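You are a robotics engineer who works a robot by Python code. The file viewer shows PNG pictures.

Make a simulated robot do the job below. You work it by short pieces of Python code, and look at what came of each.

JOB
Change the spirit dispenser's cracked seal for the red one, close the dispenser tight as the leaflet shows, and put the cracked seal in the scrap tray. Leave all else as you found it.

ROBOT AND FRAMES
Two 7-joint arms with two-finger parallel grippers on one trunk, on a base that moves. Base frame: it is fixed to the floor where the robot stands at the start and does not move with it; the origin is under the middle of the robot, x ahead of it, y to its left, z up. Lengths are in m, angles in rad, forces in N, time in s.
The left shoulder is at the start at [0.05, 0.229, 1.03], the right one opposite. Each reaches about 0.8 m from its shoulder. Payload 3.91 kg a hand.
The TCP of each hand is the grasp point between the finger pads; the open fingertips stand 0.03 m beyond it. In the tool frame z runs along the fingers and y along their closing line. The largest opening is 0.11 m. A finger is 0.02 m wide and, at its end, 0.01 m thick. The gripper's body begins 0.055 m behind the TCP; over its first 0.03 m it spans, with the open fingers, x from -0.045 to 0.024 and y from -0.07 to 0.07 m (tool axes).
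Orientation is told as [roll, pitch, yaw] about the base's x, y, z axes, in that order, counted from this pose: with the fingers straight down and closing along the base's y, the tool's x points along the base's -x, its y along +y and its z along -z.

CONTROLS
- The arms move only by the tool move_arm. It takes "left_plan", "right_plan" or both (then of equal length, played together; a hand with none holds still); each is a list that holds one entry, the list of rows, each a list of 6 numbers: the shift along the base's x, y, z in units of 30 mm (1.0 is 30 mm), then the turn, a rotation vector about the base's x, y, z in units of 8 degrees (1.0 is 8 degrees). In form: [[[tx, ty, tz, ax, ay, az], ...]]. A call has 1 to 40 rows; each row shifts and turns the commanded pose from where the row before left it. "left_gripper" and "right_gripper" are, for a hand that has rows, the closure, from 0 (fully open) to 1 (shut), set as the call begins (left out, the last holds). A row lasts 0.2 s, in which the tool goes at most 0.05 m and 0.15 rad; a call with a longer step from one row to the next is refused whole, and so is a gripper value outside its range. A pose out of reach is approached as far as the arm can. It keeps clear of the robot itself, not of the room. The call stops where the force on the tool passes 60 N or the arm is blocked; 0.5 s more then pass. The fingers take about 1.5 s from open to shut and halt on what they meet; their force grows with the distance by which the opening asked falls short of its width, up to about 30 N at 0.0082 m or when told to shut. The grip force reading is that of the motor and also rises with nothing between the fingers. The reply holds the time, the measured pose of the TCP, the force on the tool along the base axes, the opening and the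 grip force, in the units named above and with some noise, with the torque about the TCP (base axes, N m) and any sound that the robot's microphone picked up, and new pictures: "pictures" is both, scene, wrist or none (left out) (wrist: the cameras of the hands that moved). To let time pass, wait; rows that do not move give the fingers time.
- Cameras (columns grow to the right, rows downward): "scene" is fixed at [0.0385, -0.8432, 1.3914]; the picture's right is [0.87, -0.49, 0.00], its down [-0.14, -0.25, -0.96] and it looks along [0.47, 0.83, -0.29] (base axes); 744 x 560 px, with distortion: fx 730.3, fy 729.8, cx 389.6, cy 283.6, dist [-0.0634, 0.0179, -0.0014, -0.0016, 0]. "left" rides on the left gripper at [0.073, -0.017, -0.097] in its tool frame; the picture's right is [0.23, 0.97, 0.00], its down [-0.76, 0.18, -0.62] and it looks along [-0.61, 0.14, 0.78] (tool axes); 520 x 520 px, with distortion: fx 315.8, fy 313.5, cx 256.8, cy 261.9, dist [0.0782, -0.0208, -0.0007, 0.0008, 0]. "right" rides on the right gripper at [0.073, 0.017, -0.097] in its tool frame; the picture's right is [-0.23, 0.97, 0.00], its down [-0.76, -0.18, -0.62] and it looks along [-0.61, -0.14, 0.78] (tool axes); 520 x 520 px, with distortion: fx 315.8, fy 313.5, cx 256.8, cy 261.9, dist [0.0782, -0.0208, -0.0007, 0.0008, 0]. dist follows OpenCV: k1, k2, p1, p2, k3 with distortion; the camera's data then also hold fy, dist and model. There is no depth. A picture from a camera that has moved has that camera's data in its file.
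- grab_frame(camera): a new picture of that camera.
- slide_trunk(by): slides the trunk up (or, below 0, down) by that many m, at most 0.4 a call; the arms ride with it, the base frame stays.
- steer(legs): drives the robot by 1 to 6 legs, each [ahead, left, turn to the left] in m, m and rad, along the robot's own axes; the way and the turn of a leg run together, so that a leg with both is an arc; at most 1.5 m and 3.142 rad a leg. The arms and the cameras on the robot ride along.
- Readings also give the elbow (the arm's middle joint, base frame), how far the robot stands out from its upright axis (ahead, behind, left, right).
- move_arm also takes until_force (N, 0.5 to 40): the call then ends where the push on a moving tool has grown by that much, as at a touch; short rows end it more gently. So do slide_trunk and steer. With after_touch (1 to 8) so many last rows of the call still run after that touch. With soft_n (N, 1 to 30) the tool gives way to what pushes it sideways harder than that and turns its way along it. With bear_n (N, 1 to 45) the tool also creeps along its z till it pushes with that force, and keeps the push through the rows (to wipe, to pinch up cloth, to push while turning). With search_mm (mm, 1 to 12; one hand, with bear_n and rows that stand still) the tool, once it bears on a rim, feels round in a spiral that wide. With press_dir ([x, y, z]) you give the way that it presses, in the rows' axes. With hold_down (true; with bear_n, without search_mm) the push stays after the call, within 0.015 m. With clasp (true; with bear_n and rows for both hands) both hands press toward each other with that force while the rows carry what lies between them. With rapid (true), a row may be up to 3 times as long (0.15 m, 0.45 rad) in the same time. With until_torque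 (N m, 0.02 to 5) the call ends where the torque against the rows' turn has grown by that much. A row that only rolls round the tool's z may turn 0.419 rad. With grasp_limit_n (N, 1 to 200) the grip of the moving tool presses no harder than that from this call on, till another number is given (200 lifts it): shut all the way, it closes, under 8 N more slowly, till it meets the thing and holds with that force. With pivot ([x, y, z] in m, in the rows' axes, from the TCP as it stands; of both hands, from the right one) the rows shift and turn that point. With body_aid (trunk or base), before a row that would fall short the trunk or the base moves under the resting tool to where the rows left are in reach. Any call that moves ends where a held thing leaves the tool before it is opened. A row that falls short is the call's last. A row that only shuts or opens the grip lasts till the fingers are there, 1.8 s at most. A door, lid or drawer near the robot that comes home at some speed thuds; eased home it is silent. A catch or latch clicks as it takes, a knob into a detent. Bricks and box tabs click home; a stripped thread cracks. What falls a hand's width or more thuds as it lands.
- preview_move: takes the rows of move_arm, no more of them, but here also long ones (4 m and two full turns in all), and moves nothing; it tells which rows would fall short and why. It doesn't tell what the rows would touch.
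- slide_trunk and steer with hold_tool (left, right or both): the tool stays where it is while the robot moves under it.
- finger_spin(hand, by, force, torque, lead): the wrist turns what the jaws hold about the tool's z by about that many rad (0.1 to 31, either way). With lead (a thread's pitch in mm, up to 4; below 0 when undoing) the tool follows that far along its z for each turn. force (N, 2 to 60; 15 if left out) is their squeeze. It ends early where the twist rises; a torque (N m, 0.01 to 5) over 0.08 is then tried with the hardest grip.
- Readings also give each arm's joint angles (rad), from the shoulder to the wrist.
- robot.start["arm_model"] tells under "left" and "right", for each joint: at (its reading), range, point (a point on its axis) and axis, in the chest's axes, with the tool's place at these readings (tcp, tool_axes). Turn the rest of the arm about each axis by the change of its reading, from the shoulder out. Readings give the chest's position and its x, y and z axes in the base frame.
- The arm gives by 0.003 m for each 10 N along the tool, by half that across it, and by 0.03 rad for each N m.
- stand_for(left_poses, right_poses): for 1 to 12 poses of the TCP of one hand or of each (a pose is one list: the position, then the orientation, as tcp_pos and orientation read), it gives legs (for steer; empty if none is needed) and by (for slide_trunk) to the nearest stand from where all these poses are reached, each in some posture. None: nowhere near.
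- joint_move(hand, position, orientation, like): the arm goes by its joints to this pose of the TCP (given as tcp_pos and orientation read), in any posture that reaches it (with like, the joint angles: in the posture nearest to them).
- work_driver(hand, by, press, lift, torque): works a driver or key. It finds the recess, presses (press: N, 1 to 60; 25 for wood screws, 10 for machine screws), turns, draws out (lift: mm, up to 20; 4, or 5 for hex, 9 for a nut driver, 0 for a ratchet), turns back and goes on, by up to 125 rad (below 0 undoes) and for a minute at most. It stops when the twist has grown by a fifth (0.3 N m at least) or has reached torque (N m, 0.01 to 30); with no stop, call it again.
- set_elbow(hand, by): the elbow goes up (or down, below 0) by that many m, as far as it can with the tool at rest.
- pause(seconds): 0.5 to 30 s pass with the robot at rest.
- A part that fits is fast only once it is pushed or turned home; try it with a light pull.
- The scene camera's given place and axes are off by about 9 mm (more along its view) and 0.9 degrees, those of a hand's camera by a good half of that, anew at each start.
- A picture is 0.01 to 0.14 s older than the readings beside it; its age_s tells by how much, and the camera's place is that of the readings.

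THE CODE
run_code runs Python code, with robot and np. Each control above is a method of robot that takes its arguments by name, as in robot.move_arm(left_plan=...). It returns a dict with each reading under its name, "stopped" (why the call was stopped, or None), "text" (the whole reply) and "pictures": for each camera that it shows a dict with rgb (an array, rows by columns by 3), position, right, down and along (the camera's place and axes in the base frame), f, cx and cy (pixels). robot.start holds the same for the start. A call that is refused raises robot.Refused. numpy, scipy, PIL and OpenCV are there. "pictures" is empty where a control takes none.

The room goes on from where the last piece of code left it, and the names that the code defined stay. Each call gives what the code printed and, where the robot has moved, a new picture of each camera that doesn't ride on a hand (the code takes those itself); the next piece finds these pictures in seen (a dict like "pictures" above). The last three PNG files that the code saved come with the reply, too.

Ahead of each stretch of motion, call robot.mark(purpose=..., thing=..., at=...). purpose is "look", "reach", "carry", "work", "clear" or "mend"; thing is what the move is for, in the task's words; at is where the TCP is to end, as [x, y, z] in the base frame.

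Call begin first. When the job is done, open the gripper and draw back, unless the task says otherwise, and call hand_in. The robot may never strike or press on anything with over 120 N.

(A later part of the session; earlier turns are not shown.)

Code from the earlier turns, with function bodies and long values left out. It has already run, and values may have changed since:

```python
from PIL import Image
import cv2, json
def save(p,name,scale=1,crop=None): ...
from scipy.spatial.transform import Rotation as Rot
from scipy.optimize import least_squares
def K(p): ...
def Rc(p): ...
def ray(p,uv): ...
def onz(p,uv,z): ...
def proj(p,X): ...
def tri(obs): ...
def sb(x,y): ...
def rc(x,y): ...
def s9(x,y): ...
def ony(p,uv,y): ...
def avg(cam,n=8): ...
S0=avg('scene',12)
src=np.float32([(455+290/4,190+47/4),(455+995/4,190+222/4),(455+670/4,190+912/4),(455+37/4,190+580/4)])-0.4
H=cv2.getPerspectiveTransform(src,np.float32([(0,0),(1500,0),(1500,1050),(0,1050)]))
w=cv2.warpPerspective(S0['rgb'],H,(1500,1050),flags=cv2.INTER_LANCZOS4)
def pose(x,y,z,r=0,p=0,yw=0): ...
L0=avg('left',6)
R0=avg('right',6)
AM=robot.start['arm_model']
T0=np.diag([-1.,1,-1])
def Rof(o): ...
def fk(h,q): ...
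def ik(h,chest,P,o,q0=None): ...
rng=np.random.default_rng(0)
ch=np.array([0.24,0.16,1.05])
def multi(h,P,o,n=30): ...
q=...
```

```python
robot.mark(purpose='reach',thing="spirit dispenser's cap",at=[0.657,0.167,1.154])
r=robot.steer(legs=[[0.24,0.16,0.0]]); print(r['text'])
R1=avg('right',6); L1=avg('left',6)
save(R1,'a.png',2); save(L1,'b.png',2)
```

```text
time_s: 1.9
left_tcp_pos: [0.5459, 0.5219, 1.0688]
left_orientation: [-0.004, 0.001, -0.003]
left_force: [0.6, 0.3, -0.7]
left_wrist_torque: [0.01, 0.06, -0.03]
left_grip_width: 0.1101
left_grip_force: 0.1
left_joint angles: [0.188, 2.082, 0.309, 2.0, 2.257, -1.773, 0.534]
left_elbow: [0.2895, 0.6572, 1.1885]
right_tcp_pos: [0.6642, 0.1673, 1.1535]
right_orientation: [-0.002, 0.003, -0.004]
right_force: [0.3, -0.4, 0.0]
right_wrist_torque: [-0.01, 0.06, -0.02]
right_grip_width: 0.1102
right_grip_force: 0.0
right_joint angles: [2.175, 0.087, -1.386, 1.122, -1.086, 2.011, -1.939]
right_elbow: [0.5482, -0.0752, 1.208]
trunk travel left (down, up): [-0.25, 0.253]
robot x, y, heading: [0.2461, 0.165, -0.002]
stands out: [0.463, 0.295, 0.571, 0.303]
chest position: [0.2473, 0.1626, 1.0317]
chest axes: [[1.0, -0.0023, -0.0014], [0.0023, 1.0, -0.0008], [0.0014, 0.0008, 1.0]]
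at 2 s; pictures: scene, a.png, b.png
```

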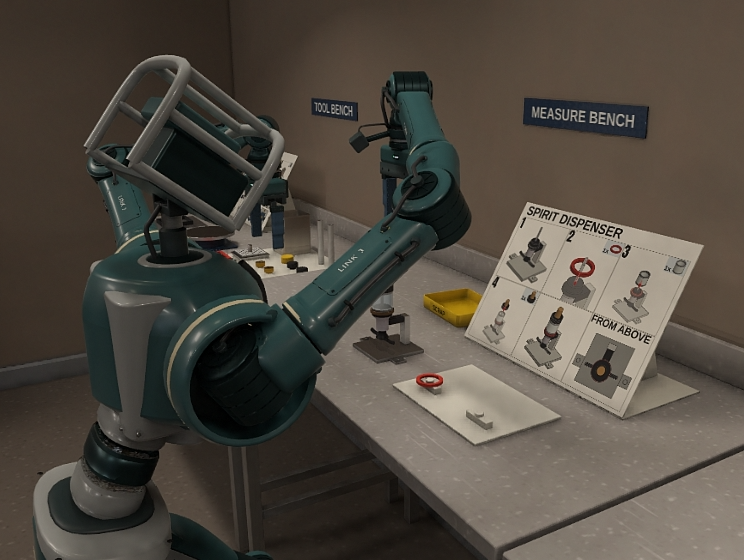

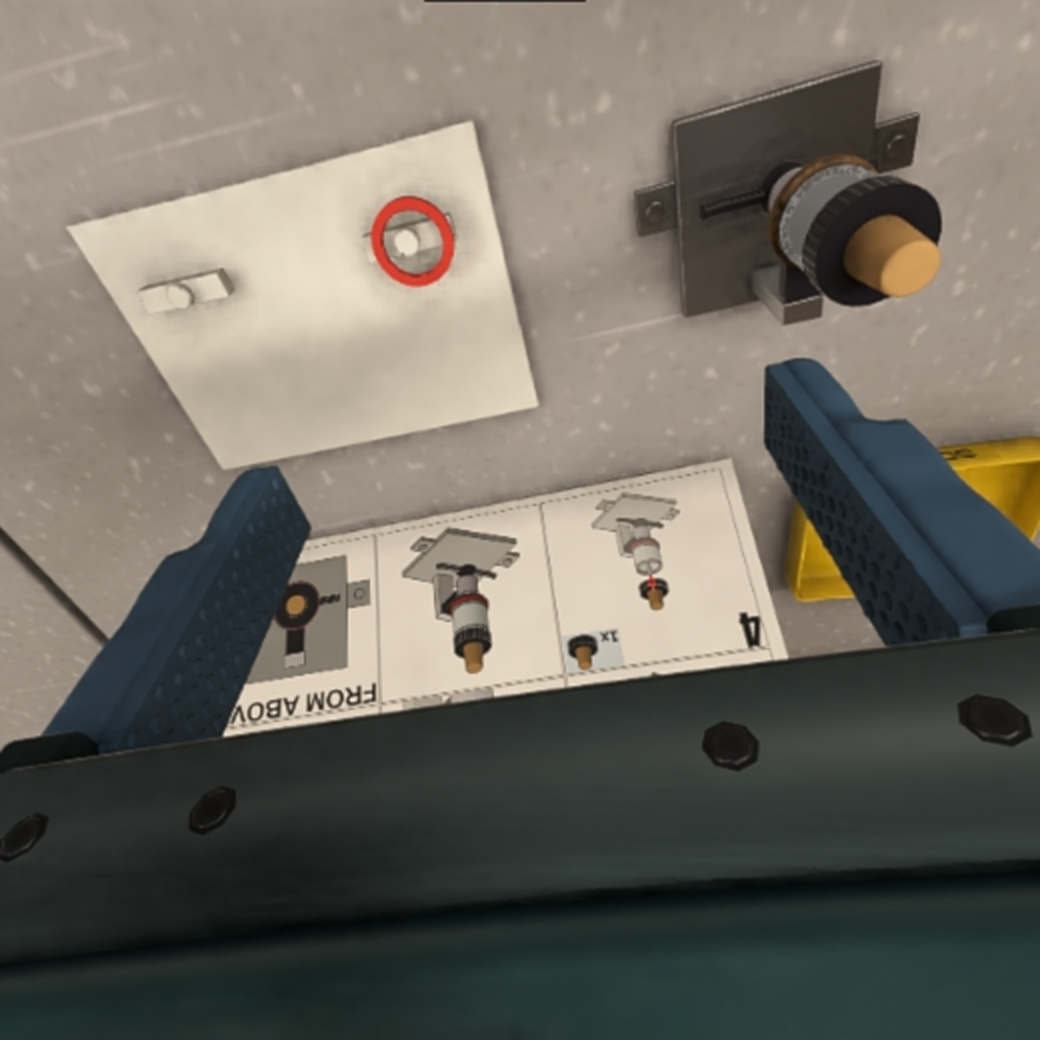

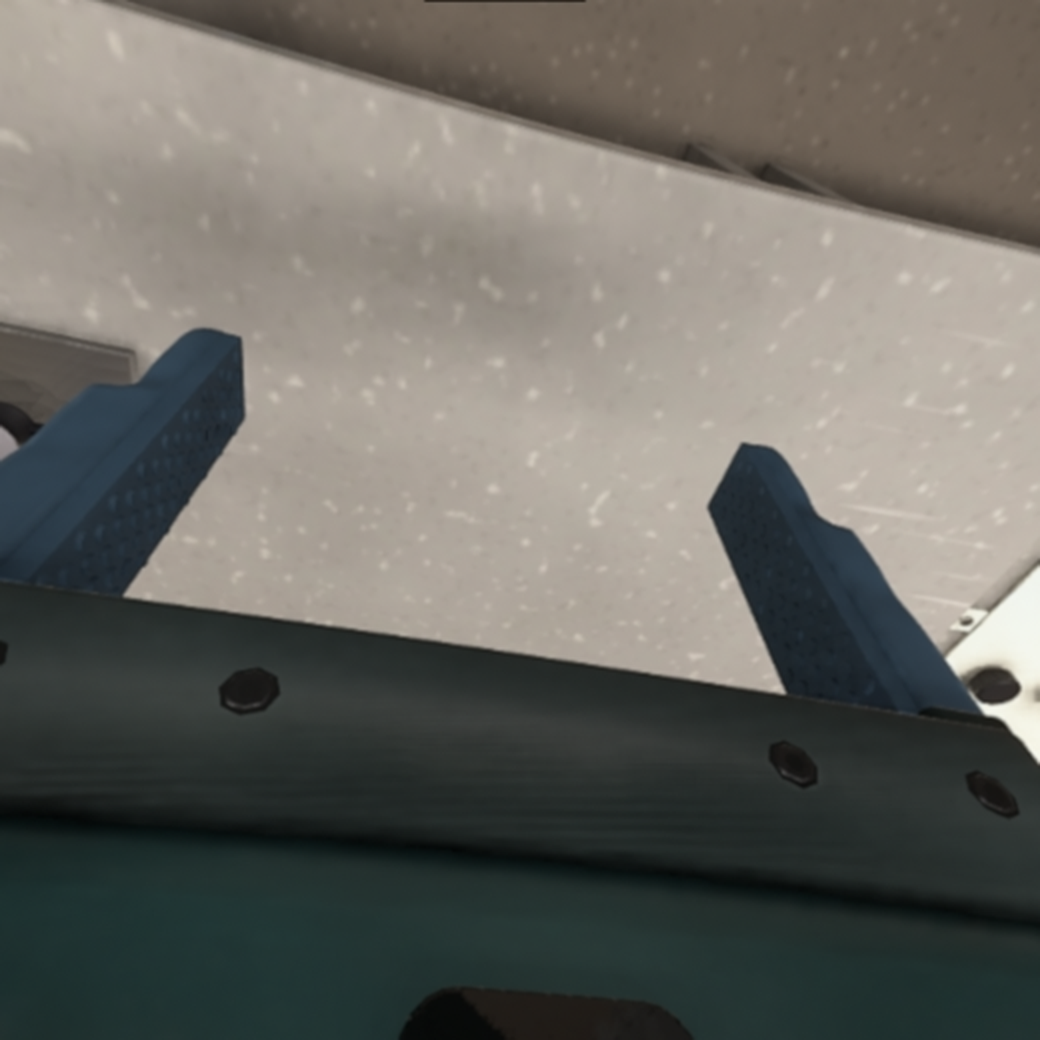

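```python
def zoom(p,name,x0,y0,x1,y1,s,gam=1.0,marks=None,step=10):
    im=p['rgb']
    if gam!=1: im=(255*(im/255.)**gam).astype(np.uint8)
    M=np.array([[s,0,-x0*s],[0,s,-y0*s]],float)
    w=cv2.warpAffine(im,M,(int((x1-x0)*s),int((y1-y0)*s)),flags=cv2.INTER_CUBIC)
    w=np.ascontiguousarray(w)
    for x in range((x0//step+1)*step,x1,step):
        cv2.line(w,(int((x-x0)*s),0),(int((x-x0)*s),8),(0,255,255),1); cv2.putText(w,str(x),(int((x-x0)*s)-12,22),0,0.4,(0,255,255),1)
    for y in range((y0//step+1)*step,y1,step):
        cv2.line(w,(0,int((y-y0)*s)),(8,int((y-y0)*s)),(0,255,255),1); cv2.putText(w,str(y),(10,int((y-y0)*s)+4),0,0.4,(0,255,255),1)
    if marks is not None:
        for u,v in np.array(marks).reshape(-1,2):
            if abs(u)<5000 and abs(v)<5000: cv2.circle(w,(int(round((u-x0)*s)),int(round((v-y0)*s))),1,(0,255,0),-1)
    Image.fromarray(w).save(name)
zoom(R1,'a.png',310,20,480,175,7,0.7)
zoom(R1,'b.png',20,50,280,280,5,1)
zoom(R1,'c.png',190,220,400,360,6,1)
print({k:v for k,v in R1.items() if k!='rgb'})
```

```text
{'position': array([0.5909, 0.1862, 1.2504]), 'right': array([ 0.231 ,  0.9729, -0.0009]), 'down': array([ 0.7611, -0.1801,  0.6231]), 'along': array([ 0.6061, -0.1446, -0.7822]), 'f': 315.8, 'cx': 256.8, 'cy': 261.9, 'fy': 313.5, 'dist': array([ 0.0782, -0.0208, -0.0007,  0.0008,  0.    ]), 'model': 'radial', 'age_s': 0.029}
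at 2 s; pictures: a.png, b.png, c.png
```

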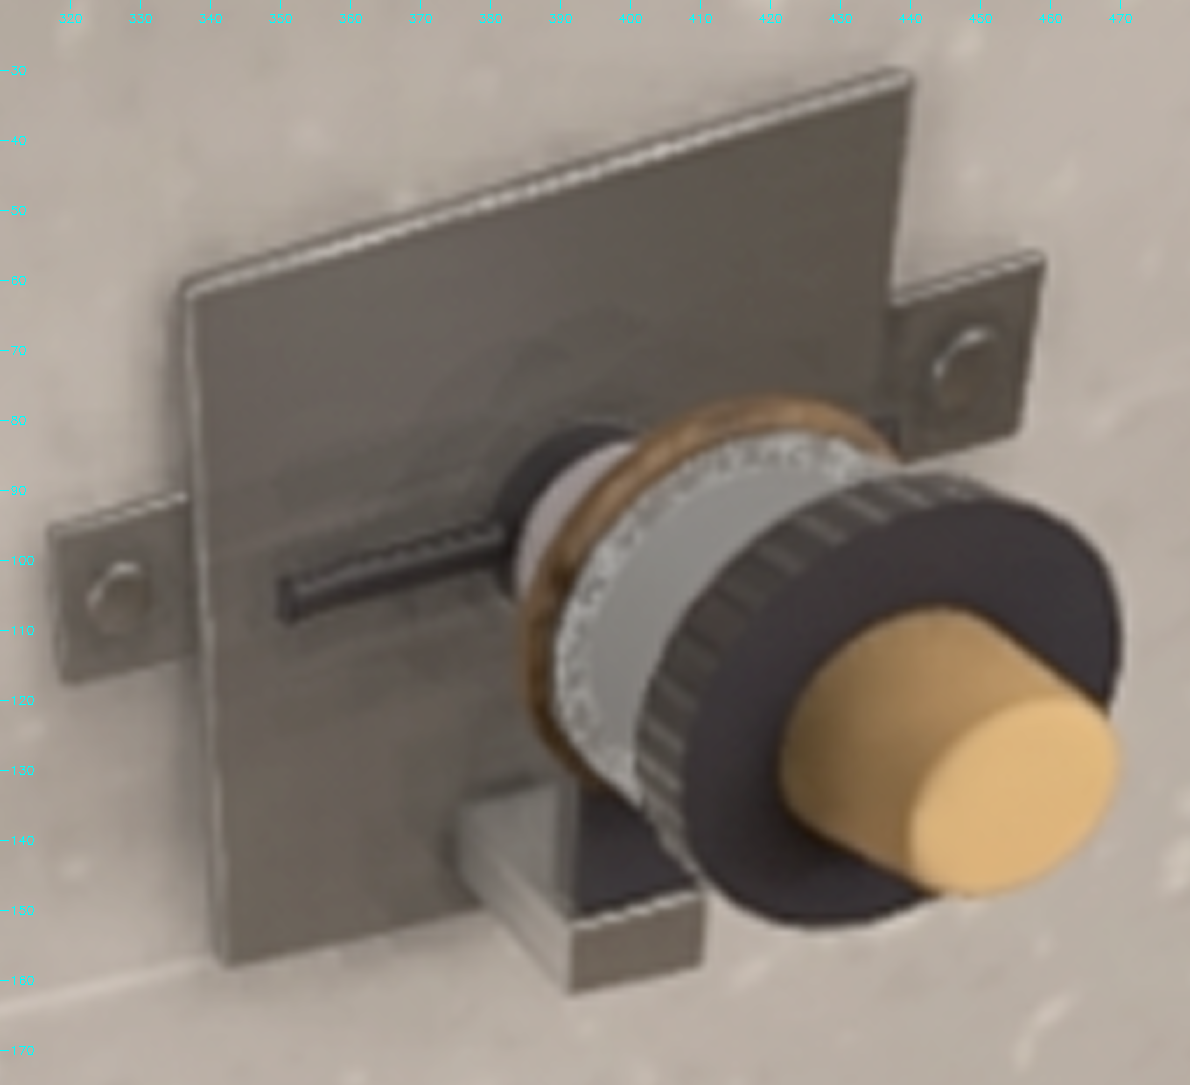

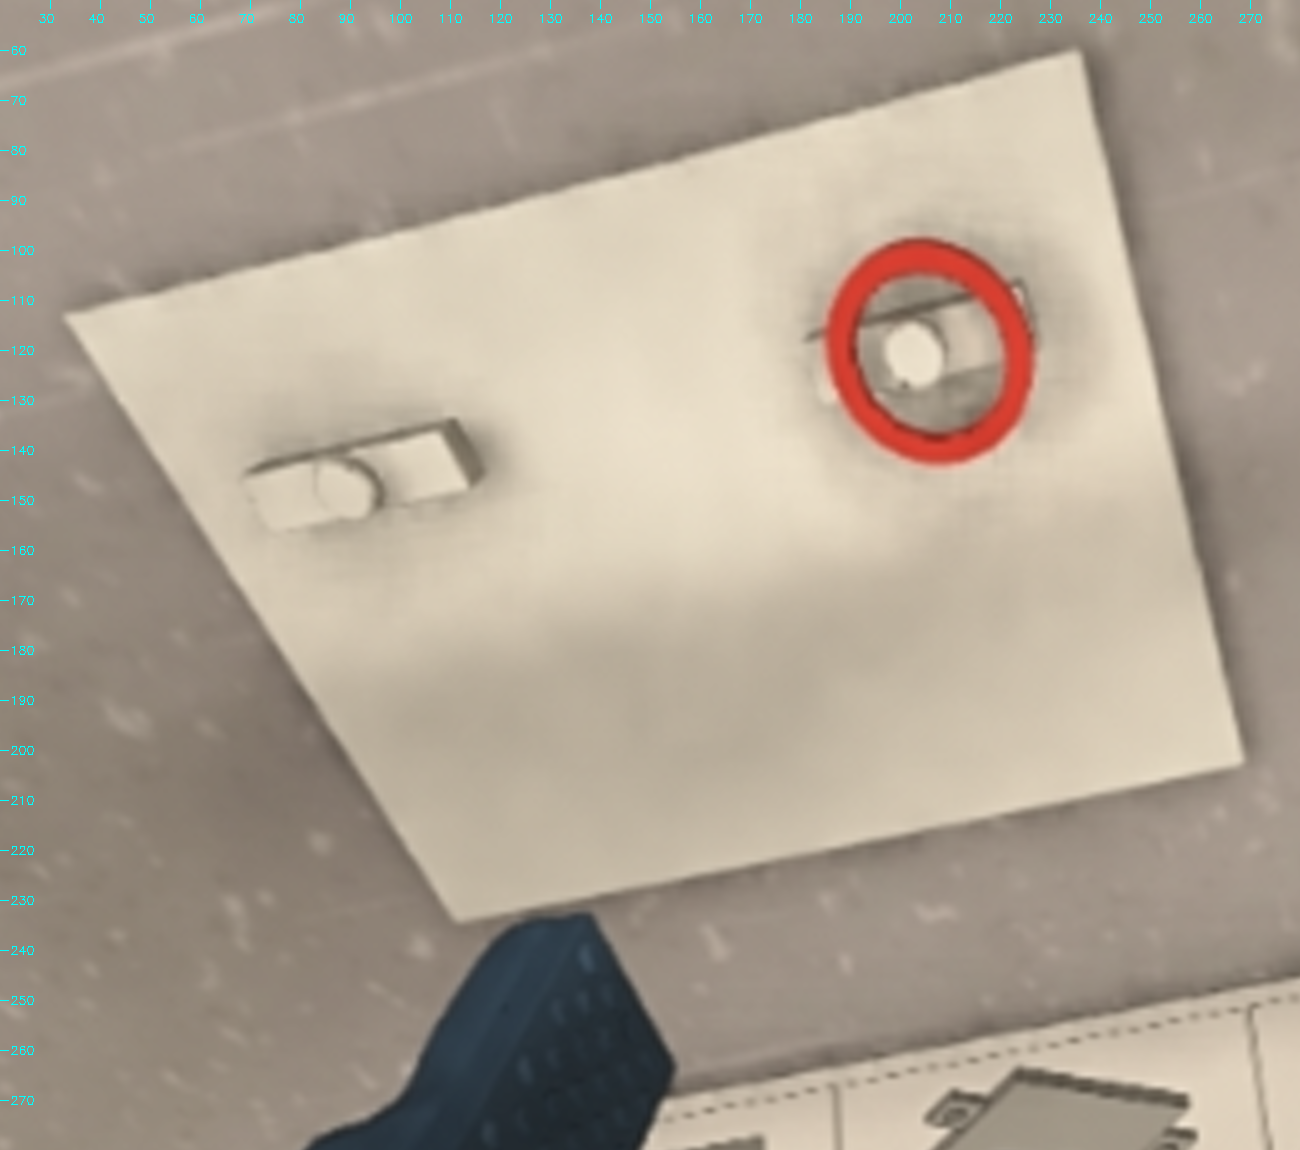

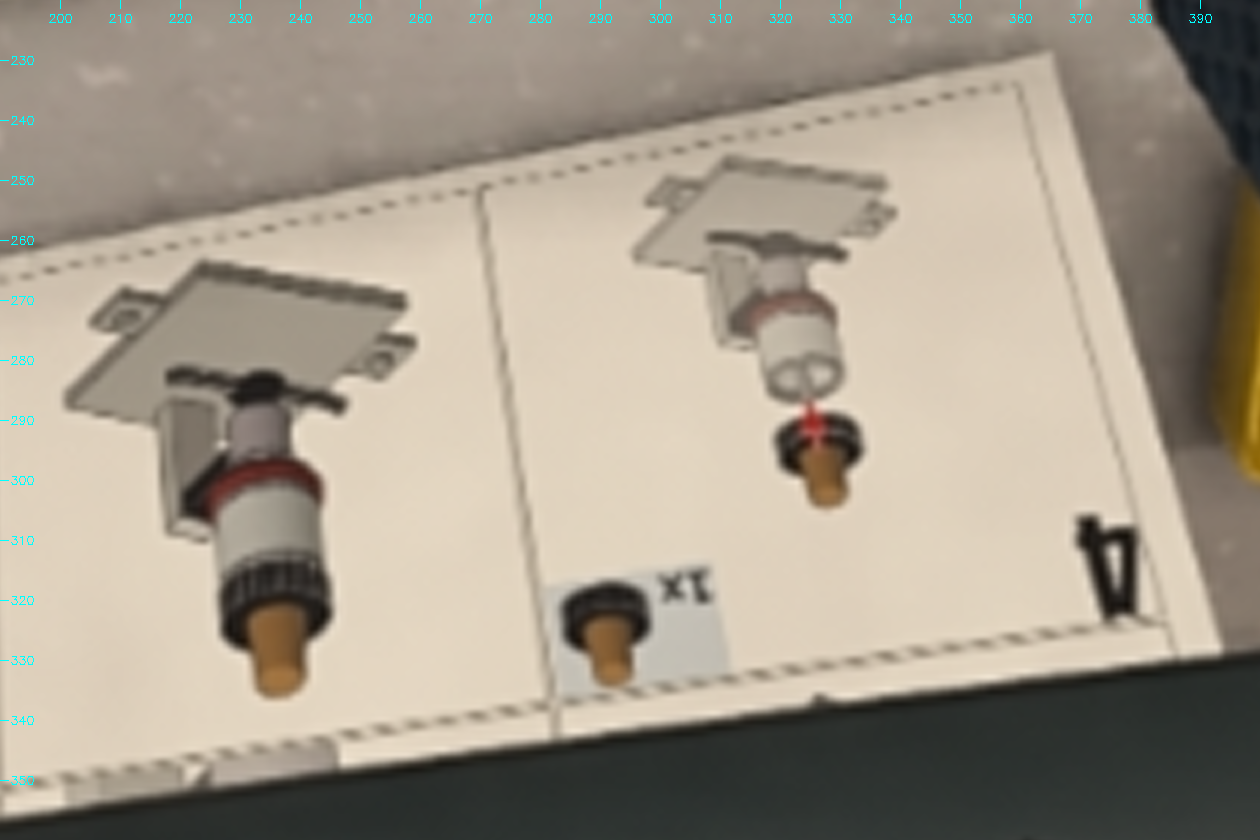

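```python
zoom(R0,'a.png',220,215,400,335,7,1)
zoom(S0,'b.png',345,255,570,450,6,0.8)
zoom(R1,'c.png',100,165,440,335,4,0.6)
tp=np.array([0.6642,0.1673,1.1535]); Rt=Rof([-0.002,0.003,-0.004])
for sy in (-1,1):
    for sx in (1,-1): print(sx,sy,proj(R1,tp+Rt@np.array([sx*.01,sy*.055,.03])))
print(Rt.T@(R1['position']-tp), Rt.T@Rc(R1))
```

```text
1 -1 [[133.2357 223.8765]]
-1 -1 [[152.1031 256.8941]]
1 1 [[377.7274 172.0042]]
-1 1 [[377.1331 213.2691]]
[ 0.0737  0.0184 -0.0967] [[-0.2271 -0.76   -0.609 ]
 [ 0.9739 -0.1783 -0.1406]
 [-0.0017 -0.625   0.7806]]
at 2 s; pictures: a.png, b.png, c.png
```

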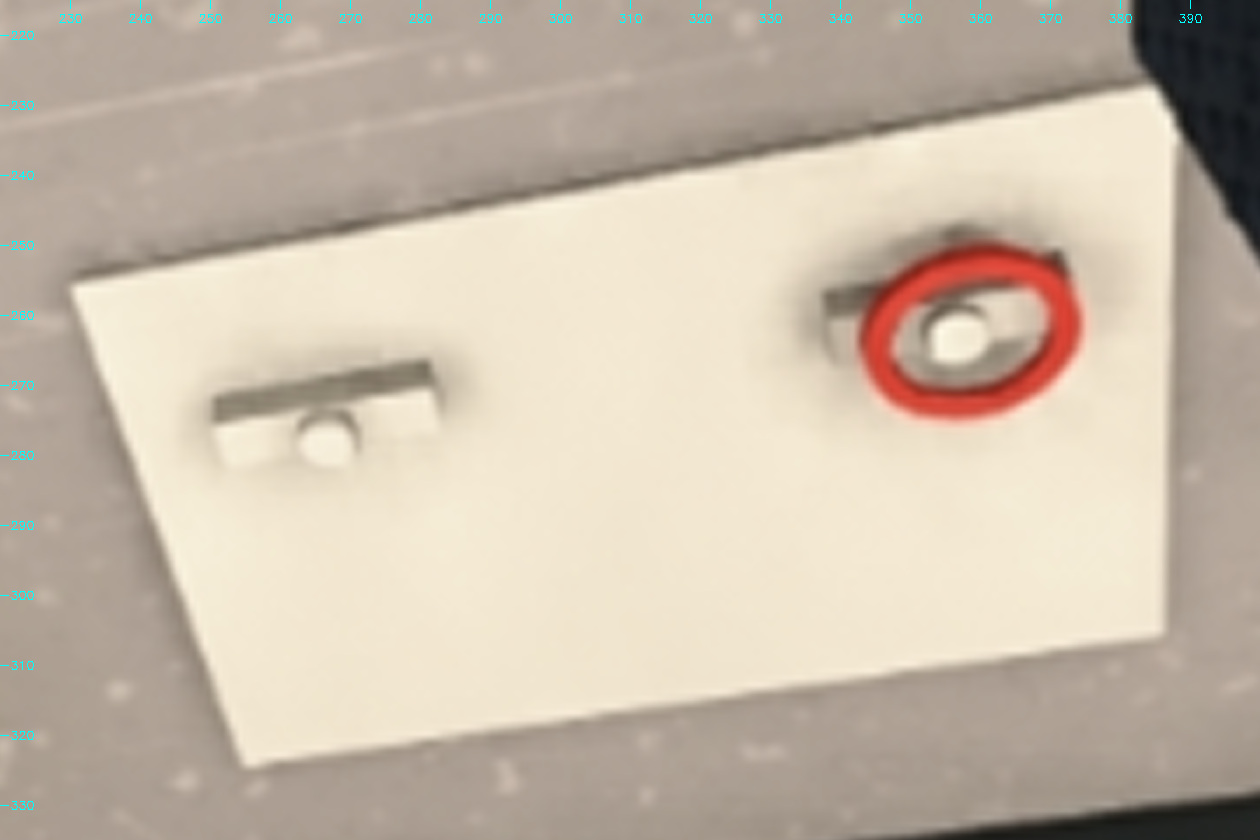

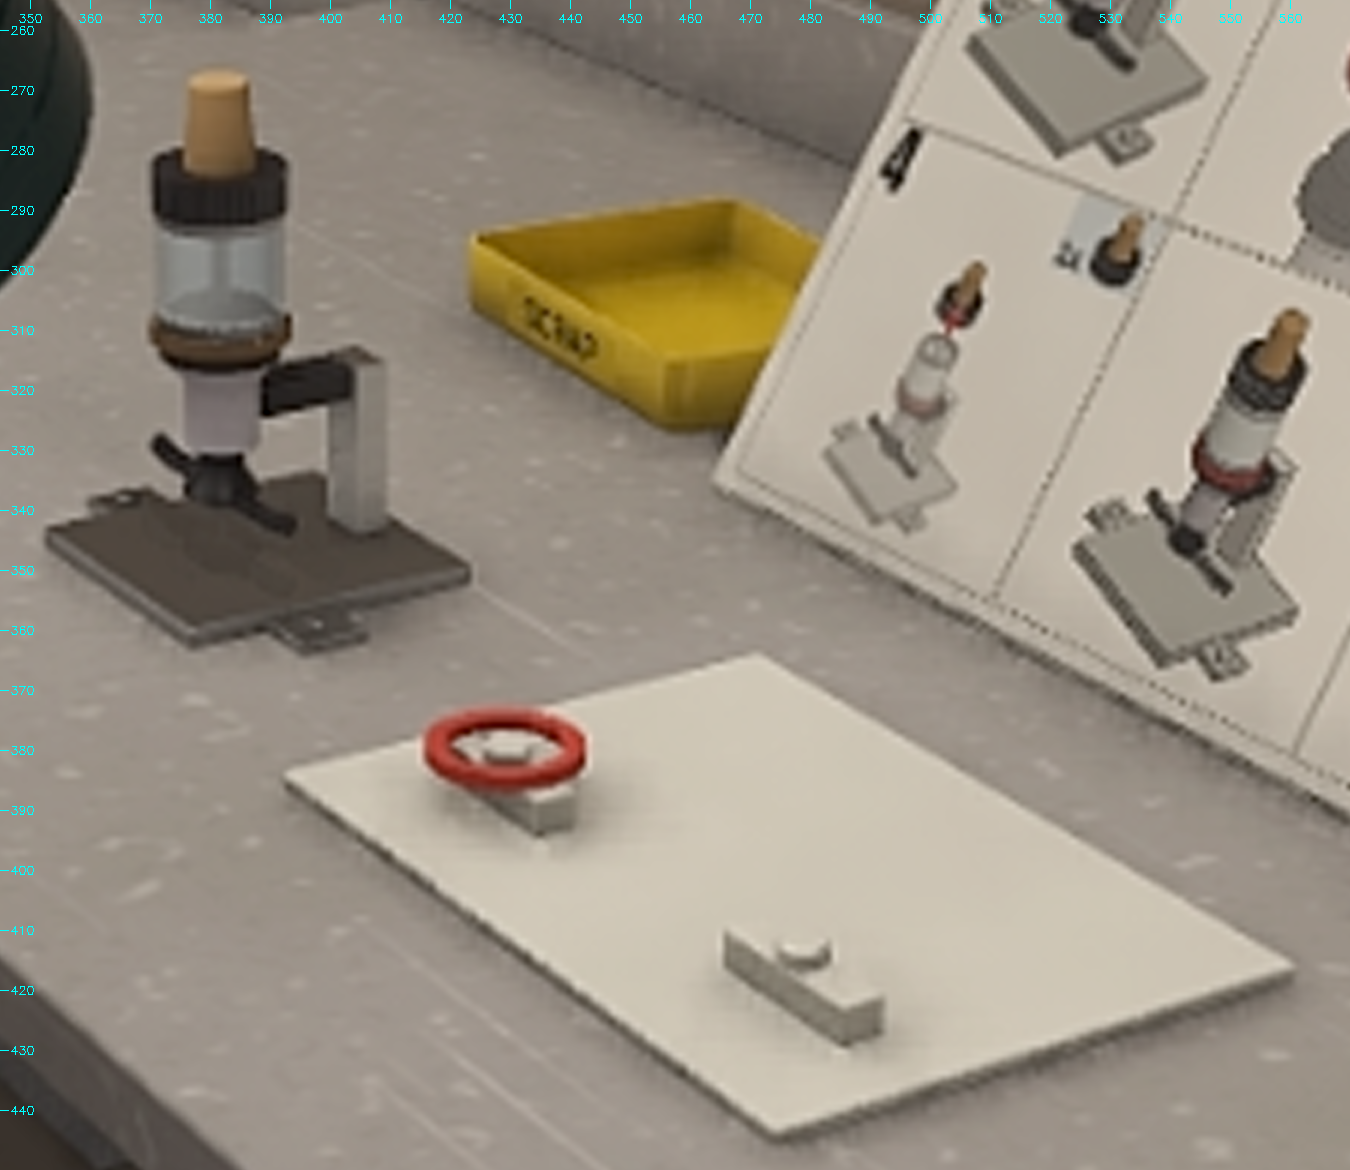

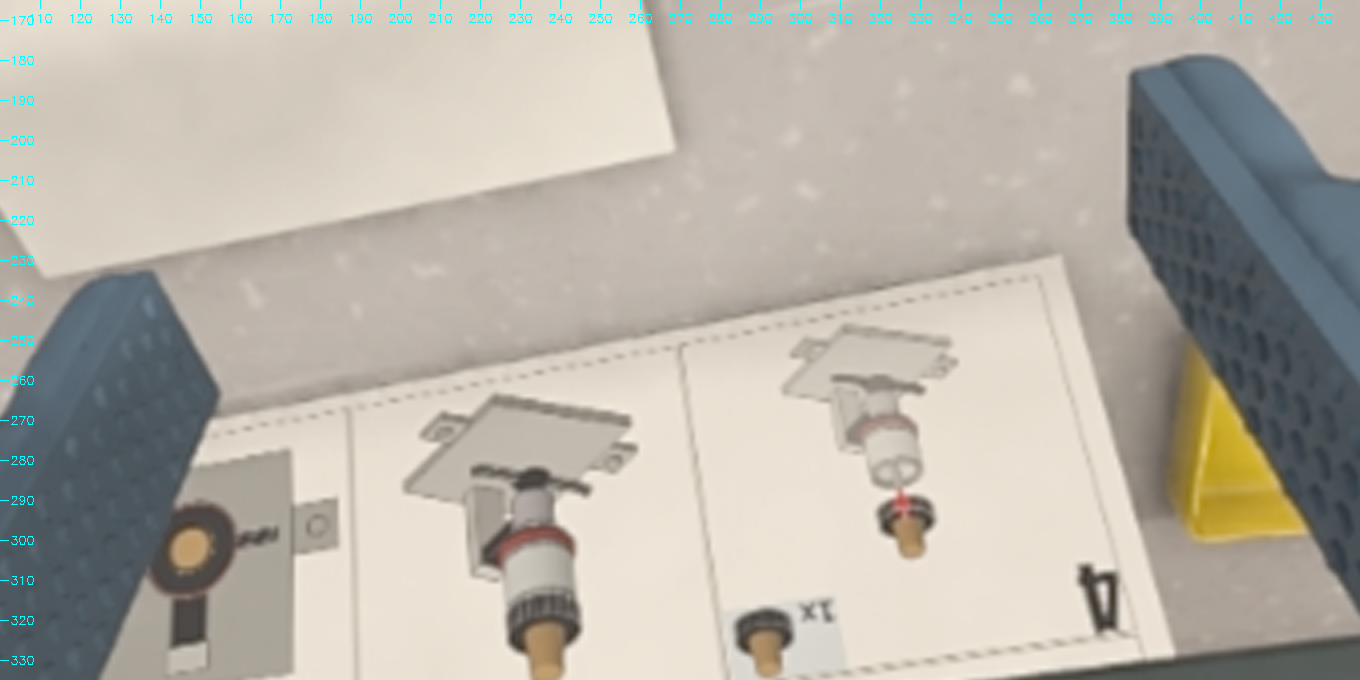

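```python
def z2(x0,y0,s): return lambda x,y:(x0+x/s,y0+y/s)
a0=z2(220,215,7); s6=z2(345,255,6); a1=z2(310,20,7); b1=z2(20,50,5); c1=z2(190,220,6); f1=z2(100,165,4)
V={'S0':('scene',S0),'R0':('right',R0),'R1':('right',R1),'L0':('left',L0),'L1':('left',L1)}
OBS={ 'matFR':{'S0':s6(775,1134),'R0':a0(72,286),'R1':b1(63,316)},
 'matBR':{'S0':s6(1297,967),'R0':a0(245,769),'R1':b1(456,924)},
 'matBL':{'S0':s6(759,652),'R0':a0(1165,634),'R1':b1(1245,763)},
 'matFL':{'S0':s6(283,776),'R1':b1(1080,49)},
 'peg2':{'S0':s6(803,948),'R0':a0(327,443),'R1':b1(345,489)},
 'peg1':{'S0':s6(508,743),'R0':a0(957,340),'R1':b1(914,354)},
 'red':{'S0':s6(505,748),'R0':a0(971,331),'R1':b1(930,351)},
 'plFR':{'S0':s6(193,632),'R1':a1(188,294)},
 'plFL':{'S0':s6(46,531),'R1':a1(912,77)},
 'plBR':{'S0':s6(471,566),'R1':a1(226,966)},
 'cork':{'S0':s6(218,82),'R1':a1(1014,796)},
 'post':{'S0':s6(364,355),'R1':a1(636,941)},
 'leafL':{'S0':s6(711,480),'R1':c1(1050,52)},
}
TOOL={'right':[((.01,-.055,.03),f1(153,270)),((-.01,-.055,.03),f1(220,393)),((.01,.055,.03),f1(1129,73)),((-.01,.055,.03),f1(1129,230))],
      'left':[((.01,-.055,.03),(120.3,168.3)),((-.01,-.055,.03),(122,208.5)),((.01,.055,.03),(371.8,221.3)),((-.01,.055,.03),(353.8,253.3))]}
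NOM={'right':dict(position=np.array([0.0735,0.0172,-0.097]),right=np.array([-.2272,.9738,0]),down=np.array([-.7607,-.1775,-.6243]),along=np.array([-.608,-.1419,.7811])),
     'left':dict(position=np.array([0.0735,-0.0172,-0.097]),right=np.array([.2272,.9738,0]),down=np.array([-.7607,.1775,-.6243]),along=np.array([-.608,.1419,.7811]))}
for h in NOM: NOM[h].update({k:R0[k] for k in ('f','fy','cx','cy','dist')})
def corr(p,c):
    q=dict(p); R=Rc(p); q['position']=np.array(p['position'])+R@c[:3]; R2=R@Rot.from_rotvec(c[3:6]).as_matrix()
    q['right'],q['down'],q['along']=R2.T; return q
CAL={k:np.zeros(6) for k in ('scene','left','right')}; PT={}
SAMEZ=[['matFR','matBR','matBL','matFL'],['peg1','peg2'],['plFR','plFL','plBR']]
def BA(verbose=True):
    global CAL,PT,DV,FING
    names=list(OBS); cams=['scene','left','right']; vs=[v for v in V if V[v][0]!='scene']
    X0=[tri([(V[v][1],uv) for v,uv in OBS[n].items()])[0] for n in names]
    x0=np.r_[np.zeros(18),np.zeros(6*len(vs)),np.zeros(3),np.ravel(X0)]
    def un(x):
        c={k:x[6*i:6*i+6] for i,k in enumerate(cams)}; dv={v:x[18+6*i:24+6*i] for i,v in enumerate(vs)}
        o=18+6*len(vs); return c,dv,x[o:o+3],dict(zip(names,x[o+3:].reshape(-1,3)))
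    def f(x,det=False):
        c,dv,fg,P=un(x); r=[]; D={}
        for v,(k,p) in V.items():
            ns=[n for n in names if v in OBS[n]]
            if not ns: continue
            q=corr(p,c[k]+dv.get(v,0)); e=proj(q,[P[n] for n in ns])-np.array([OBS[n][v] for n in ns]); r.append(e.ravel()/.4); D[v]=dict(zip(ns,e.round(1).tolist()))
        for h in TOOL:
            X=np.array([t[0] for t in TOOL[h]],float); X=X+np.c_[np.sign(X[:,0])*fg[0],np.sign(X[:,1])*fg[1],np.ones(len(X))*fg[2]]
            e=proj(corr(NOM[h],c[h]),X)-np.array([t[1] for t in TOOL[h]]); r.append(e.ravel()/.8); D[h]=e.round(1).tolist()
        r.append(fg/np.array([.001,.0007,.001]))
        r.append(c['scene']/np.r_[[.006]*3,[.01]*3])
        for h in ('left','right'): r.append(c[h]/np.r_[[.003]*3,[.006]*3])
        for v in vs: r.append(dv[v]/np.r_[[.0004]*3,[.0012]*3])
        for g in SAMEZ:
            z=np.array([P[n][2] for n in g]); r.append((z-z.mean())/.0003)
        return D if det else np.concatenate(r)
    s=least_squares(f,x0,x_scale=1e-3,loss='soft_l1',f_scale=2)
    CAL,DV,FING,PT=un(s.x)
    if verbose:
        print('cost',s.cost,'fing',FING); print(CAL)
        for n in PT: print(n,PT[n])
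        for k,v in f(s.x,True).items(): print(k,v)
def C(v): return corr(V[v][1],CAL[V[v][0]]+DV.get(v,0))
BA()
```

```text
cost 12.742371439566561 fing [-0.0005  0.0003 -0.0002]
{'scene': array([ 0.006 , -0.0022,  0.0009, -0.0062,  0.0047,  0.0043]), 'left': array([ 0.0033,  0.0008,  0.0022, -0.0012,  0.0019,  0.0011]), 'right': array([ 0.0001, -0.0031, -0.0007,  0.0078, -0.0036, -0.0051])}
matFR [ 0.6234 -0.0861  0.8512]
matBR [ 0.7928 -0.086   0.8512]
matBL [0.7922 0.1537 0.8512]
matFL [0.6233 0.1534 0.851 ]
peg2 [ 0.6675 -0.0365  0.8687]
peg1 [0.6677 0.1036 0.8691]
red [0.6682 0.1068 0.8669]
plFR [0.6498 0.2553 0.8517]
plFL [0.6494 0.3541 0.8517]
plBR [0.7525 0.2555 0.8518]
cork [0.6879 0.3042 1.0119]
post [0.739  0.3041 0.9115]
leafL [0.8657 0.2811 0.8512]
S0 {'matFR': [0.2, -0.0], 'matBR': [-0.0, -0.0], 'matBL': [-0.1, 0.2], 'matFL': [0.1, -0.4], 'peg2': [0.0, -0.4], 'peg1': [-0.0, 0.6], 'red': [-0.3, 0.1], 'plFR': [-0.0, -0.0], 'plFL': [0.0, -0.3], 'plBR': [0.1, 0.2], 'cork': [0.3, -0.0], 'post': [-0.9, 0.2], 'leafL': [0.3, -0.1]}
R0 {'matFR': [-0.0, 0.0], 'matBR': [-0.1, -0.2], 'matBL': [-0.1, 0.1], 'peg2': [0.1, -0.0], 'peg1': [0.1, -0.1], 'red': [-0.1, 0.2]}
R1 {'matFR': [0.1, -0.2], 'matBR': [0.1, 0.1], 'matBL': [0.1, 0.0], 'matFL': [-0.1, -0.1], 'peg2': [-0.2, 0.0], 'peg1': [0.1, 0.1], 'red': [0.0, 0.1], 'plFR': [-0.0, 0.0], 'plFL': [-0.0, -0.0], 'plBR': [0.1, -0.0], 'cork': [0.0, -0.1], 'post': [-0.1, 0.3], 'leafL': [0.0, -0.2]}
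right [[-0.2, 0.3], [0.4, 0.4], [0.3, -0.0], [-0.5, -0.7]]
left [[-0.0, -0.2], [0.2, 0.2], [-0.2, -0.0], [0.2, 0.1]]
at 2 s; pictures: none, as the robot has not moved
```

```python
def circ(c,r,n=48):
    t=np.linspace(0,2*np.pi,n,endpoint=False); return np.c_[c[0]+r*np.cos(t),c[1]+r*np.sin(t),np.full(n,c[2])]
def fitc(obs,x0,fix=None):
    # obs: list of (cam, [uv...]); horizontal circle
    def f(x):
        r=[]
        for p,uvs in obs:
            pr=proj(p,circ(x[:3],x[3],720))
            for uv in uvs:
                d=np.linalg.norm(pr-np.array(uv),axis=1); i=d.argmin(); t=pr[(i+1)%720]-pr[i-1]; t/=np.linalg.norm(t); e=np.array(uv)-pr[i]; r.append(e[0]*t[1]-e[1]*t[0])
        if fix:
            for i,v in fix.items(): r.append((x[i]-v)*1e5)
        return np.array(r)
    s=least_squares(f,x0,x_scale=1e-3,diff_step=1e-5); return s.x,np.sqrt(np.mean(s.fun**2)).round(2)
AX=np.array([0.6879,0.3042])
rings=[(1.012,.009),(0.9855,.0115),(0.9855,.0225),(0.970,.0225),(0.930,.0215),(0.929,.0235),(0.923,.0235)]
M=np.vstack([circ([*AX,z],r) for z,r in rings])
zoom(C('S0'),'a.png',355,258,420,345,12,0.7,proj(C('S0'),M))
zoom(C('R1'),'b.png',370,65,480,170,10,0.7,proj(C('R1'),M))
```

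```text
at 2 s; pictures: a.png, b.png
```

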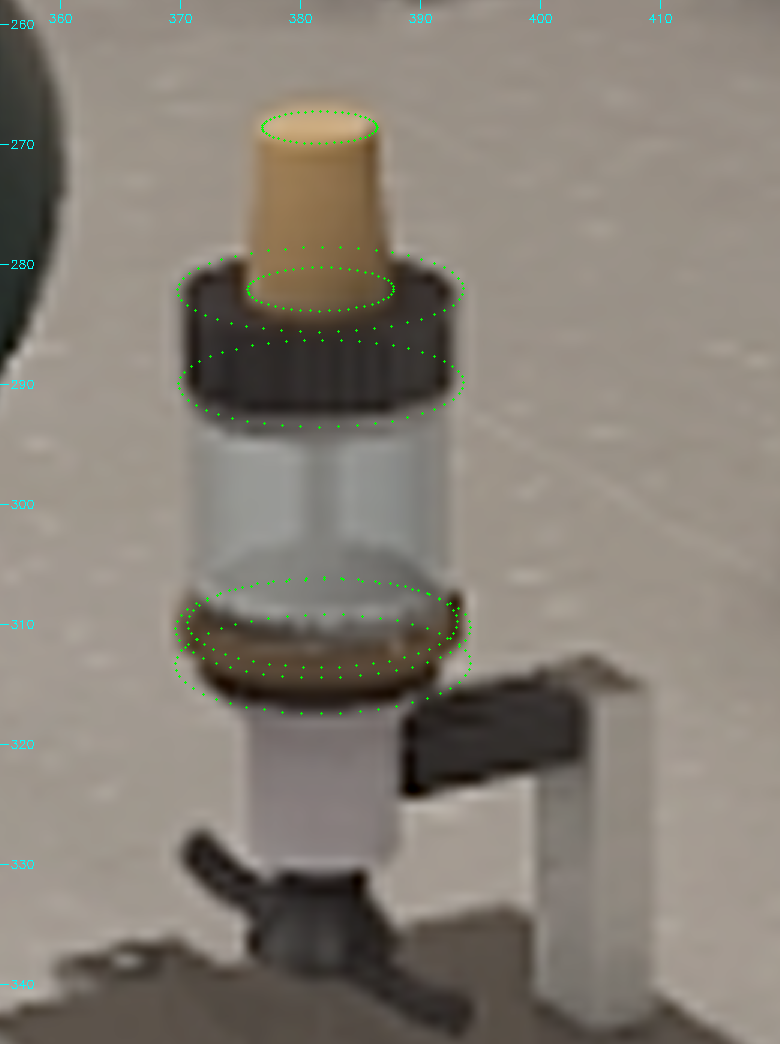

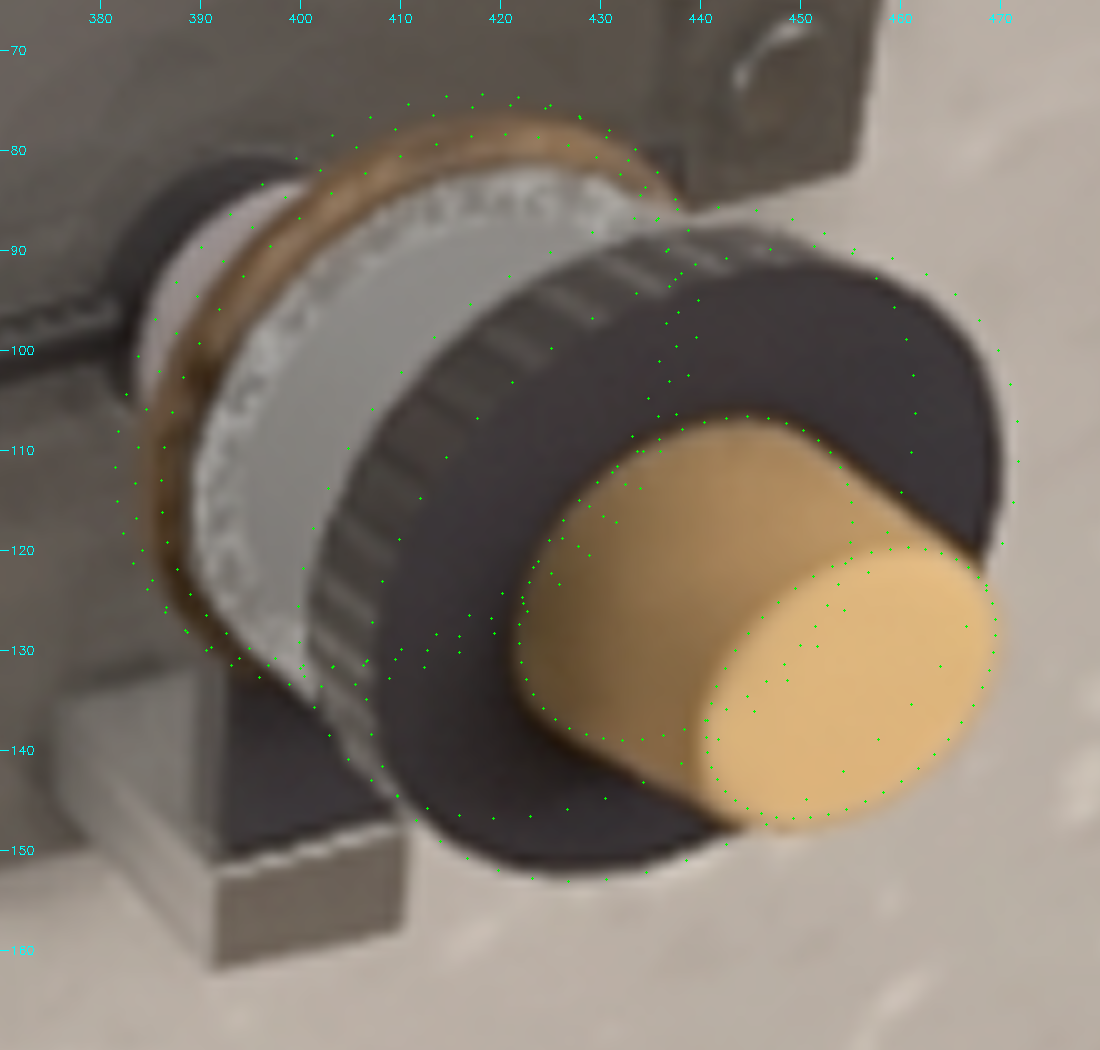

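```python
ST=r if 'right_tcp_pos' in r else None
def upd(x):
    global ST; ST=x; return x
def cur(h): return np.array(ST[h+'_tcp_pos'],float),Rof(ST[h+'_orientation'])
def mpose(h,p):  # tool pose from an averaged picture's (uncorrected) camera pose
    Rt=Rc(p)@Rc(NOM[h]).T; return np.array(p['position'])-Rt@NOM[h]['position'],Rt
def rows(P0,R0_,wps,R1_=None,step=0.035,astep=0.12,n=None,blend=0.03,rspan=(0,1)):
    pts=[np.array(P0,float)]+[np.array(w,float) for w in wps]
    path=[pts[0]]
    for i in range(1,len(pts)-1):
        a,b,c=pts[i-1],pts[i],pts[i+1]; la=np.linalg.norm(b-a); lc=np.linalg.norm(c-b)
        da=min(blend,la*(1 if i==1 else .5)*.6); dc=min(blend,lc*(1 if i==len(pts)-2 else .5)*.6)
        p=b+(a-b)*da/la; q=b+(c-b)*dc/lc
        for t in np.linspace(0,1,12): path.append((1-t)**2*p+2*t*(1-t)*b+t*t*q)
    path.append(pts[-1]); path=np.array(path); s=np.r_[0,np.cumsum(np.linalg.norm(np.diff(path,axis=0),axis=1))]
    rv=np.zeros(3) if R1_ is None else Rot.from_matrix(R1_@R0_.T).as_rotvec()
    if n is None: n=max(2,int(np.ceil(max(s[-1]/step,np.linalg.norm(rv)/astep/(rspan[1]-rspan[0]))*1.3)))
    u=np.linspace(0,1,n+1); u=0.45*u+0.55*(3*u**2-2*u**3)
    P=np.c_[[np.interp(u*s[-1],s,path[:,k]) for k in range(3)]].T
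    w=np.clip((u-rspan[0])/(rspan[1]-rspan[0]),0,1)
    return np.c_[np.diff(P,axis=0)/.03,np.outer(np.diff(w),rv)/np.radians(8)].tolist()
def show(x,h):
    print('t',x['time_s'],'stopped',x['stopped'],h,x[h+'_tcp_pos'],x[h+'_orientation'],'F',x[h+'_force'],'T',x[h+'_wrist_torque'],'w',x[h+'_grip_width'],'gf',x[h+'_grip_force'],'q',x[h+'_joint angles'],'chest',x['chest position'])
    for l in x['text'].split('\n'):
        if not any(l.startswith(k) for k in ('time_s','left_','right_','trunk travel','robot x','stands out','chest')) or 'mean' in l: print('  >',l)
def go(h,wps,o=None,w=None,start=None,step=0.035,n=None,blend=0.03,rspan=(0,1),extra=0,**kw):
    P,R=cur(h) if start is None else start
    rw=rows(P,R,wps,None if o is None else Rof(o),step=step,n=n,blend=blend,rspan=rspan)+[[0]*6]*extra
    a={h+'_plan':[rw]}
    if w is not None: a[h+'_gripper']=float(np.clip(1-w/.11,0,1))
    x=upd(robot.move_arm(**a,**kw)); show(x,h); return x
def pv(h,wps,o=None,**kw):
    P,R=cur(h); print(robot.preview_move(**{h+'_plan':[rows(P,R,wps,None if o is None else Rof(o),**kw)]})['text'])
print(mpose('right',R1)[0],cur('right')[0])
pv('right',[(.688,.304,1.065),(.688,.304,1.002)],(0,0,0))
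pv('right',[(.688,.304,1.065),(.688,.304,1.002),(.688,.304,1.05)],(0,0,-1.0))
```

```text
[0.6642 0.1687 1.1533] [0.6642 0.1673 1.1535]
every row is in reach
every row is in reach
at 2 s; pictures: scene
```

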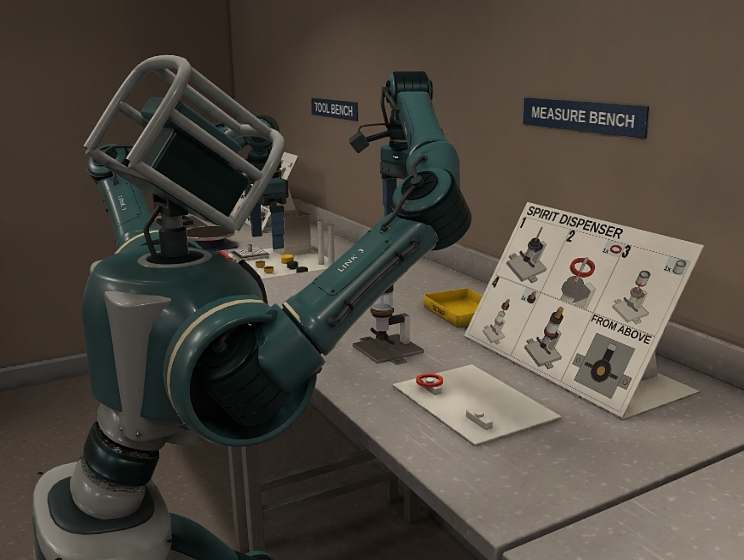

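```python
robot.mark(purpose='reach',thing="spirit dispenser's cap",at=[0.688,0.304,1.003])
x=go('right',[(.686,.295,1.085),(.688,.304,1.045)],(0,0,0),w=0.066,start=mpose('right',R1))
R2=avg('right',8); V['R2']=('right',R2); print(mpose('right',R2)[0],Rot.from_matrix(mpose('right',R2)[1]@T0).as_rotvec())
rings=[(1.012,.009),(0.9845,.0115),(0.9845,.0215),(0.971,.0215),(0.934,.0205),(0.931,.0225)]
M=np.vstack([circ([*AX,z],r) for z,r in rings])
zoom(C('R2'),'a.png',130,50,370,290,5,0.7,proj(C('R2'),M))
save(R2,'b.png',2)
```

```text
t 3.8 stopped None right [0.6856, 0.3023, 1.0452] [-0.002, 0.003, -0.004] F [0.7, -0.2, -0.2] T [0.0, 0.02, -0.01] w 0.0661 gf 0.0 q [2.098, -0.298, -1.653, 0.824, -1.038, 1.742, -1.995] chest [0.2463, 0.1625, 1.0311]
  > right joints allow a turn about the tool's z of: [2.793, -1.047]
[0.6867 0.3035 1.0447] [-0.0022  0.0027 -0.0033]
at 4 s; pictures: scene, a.png, b.png
```

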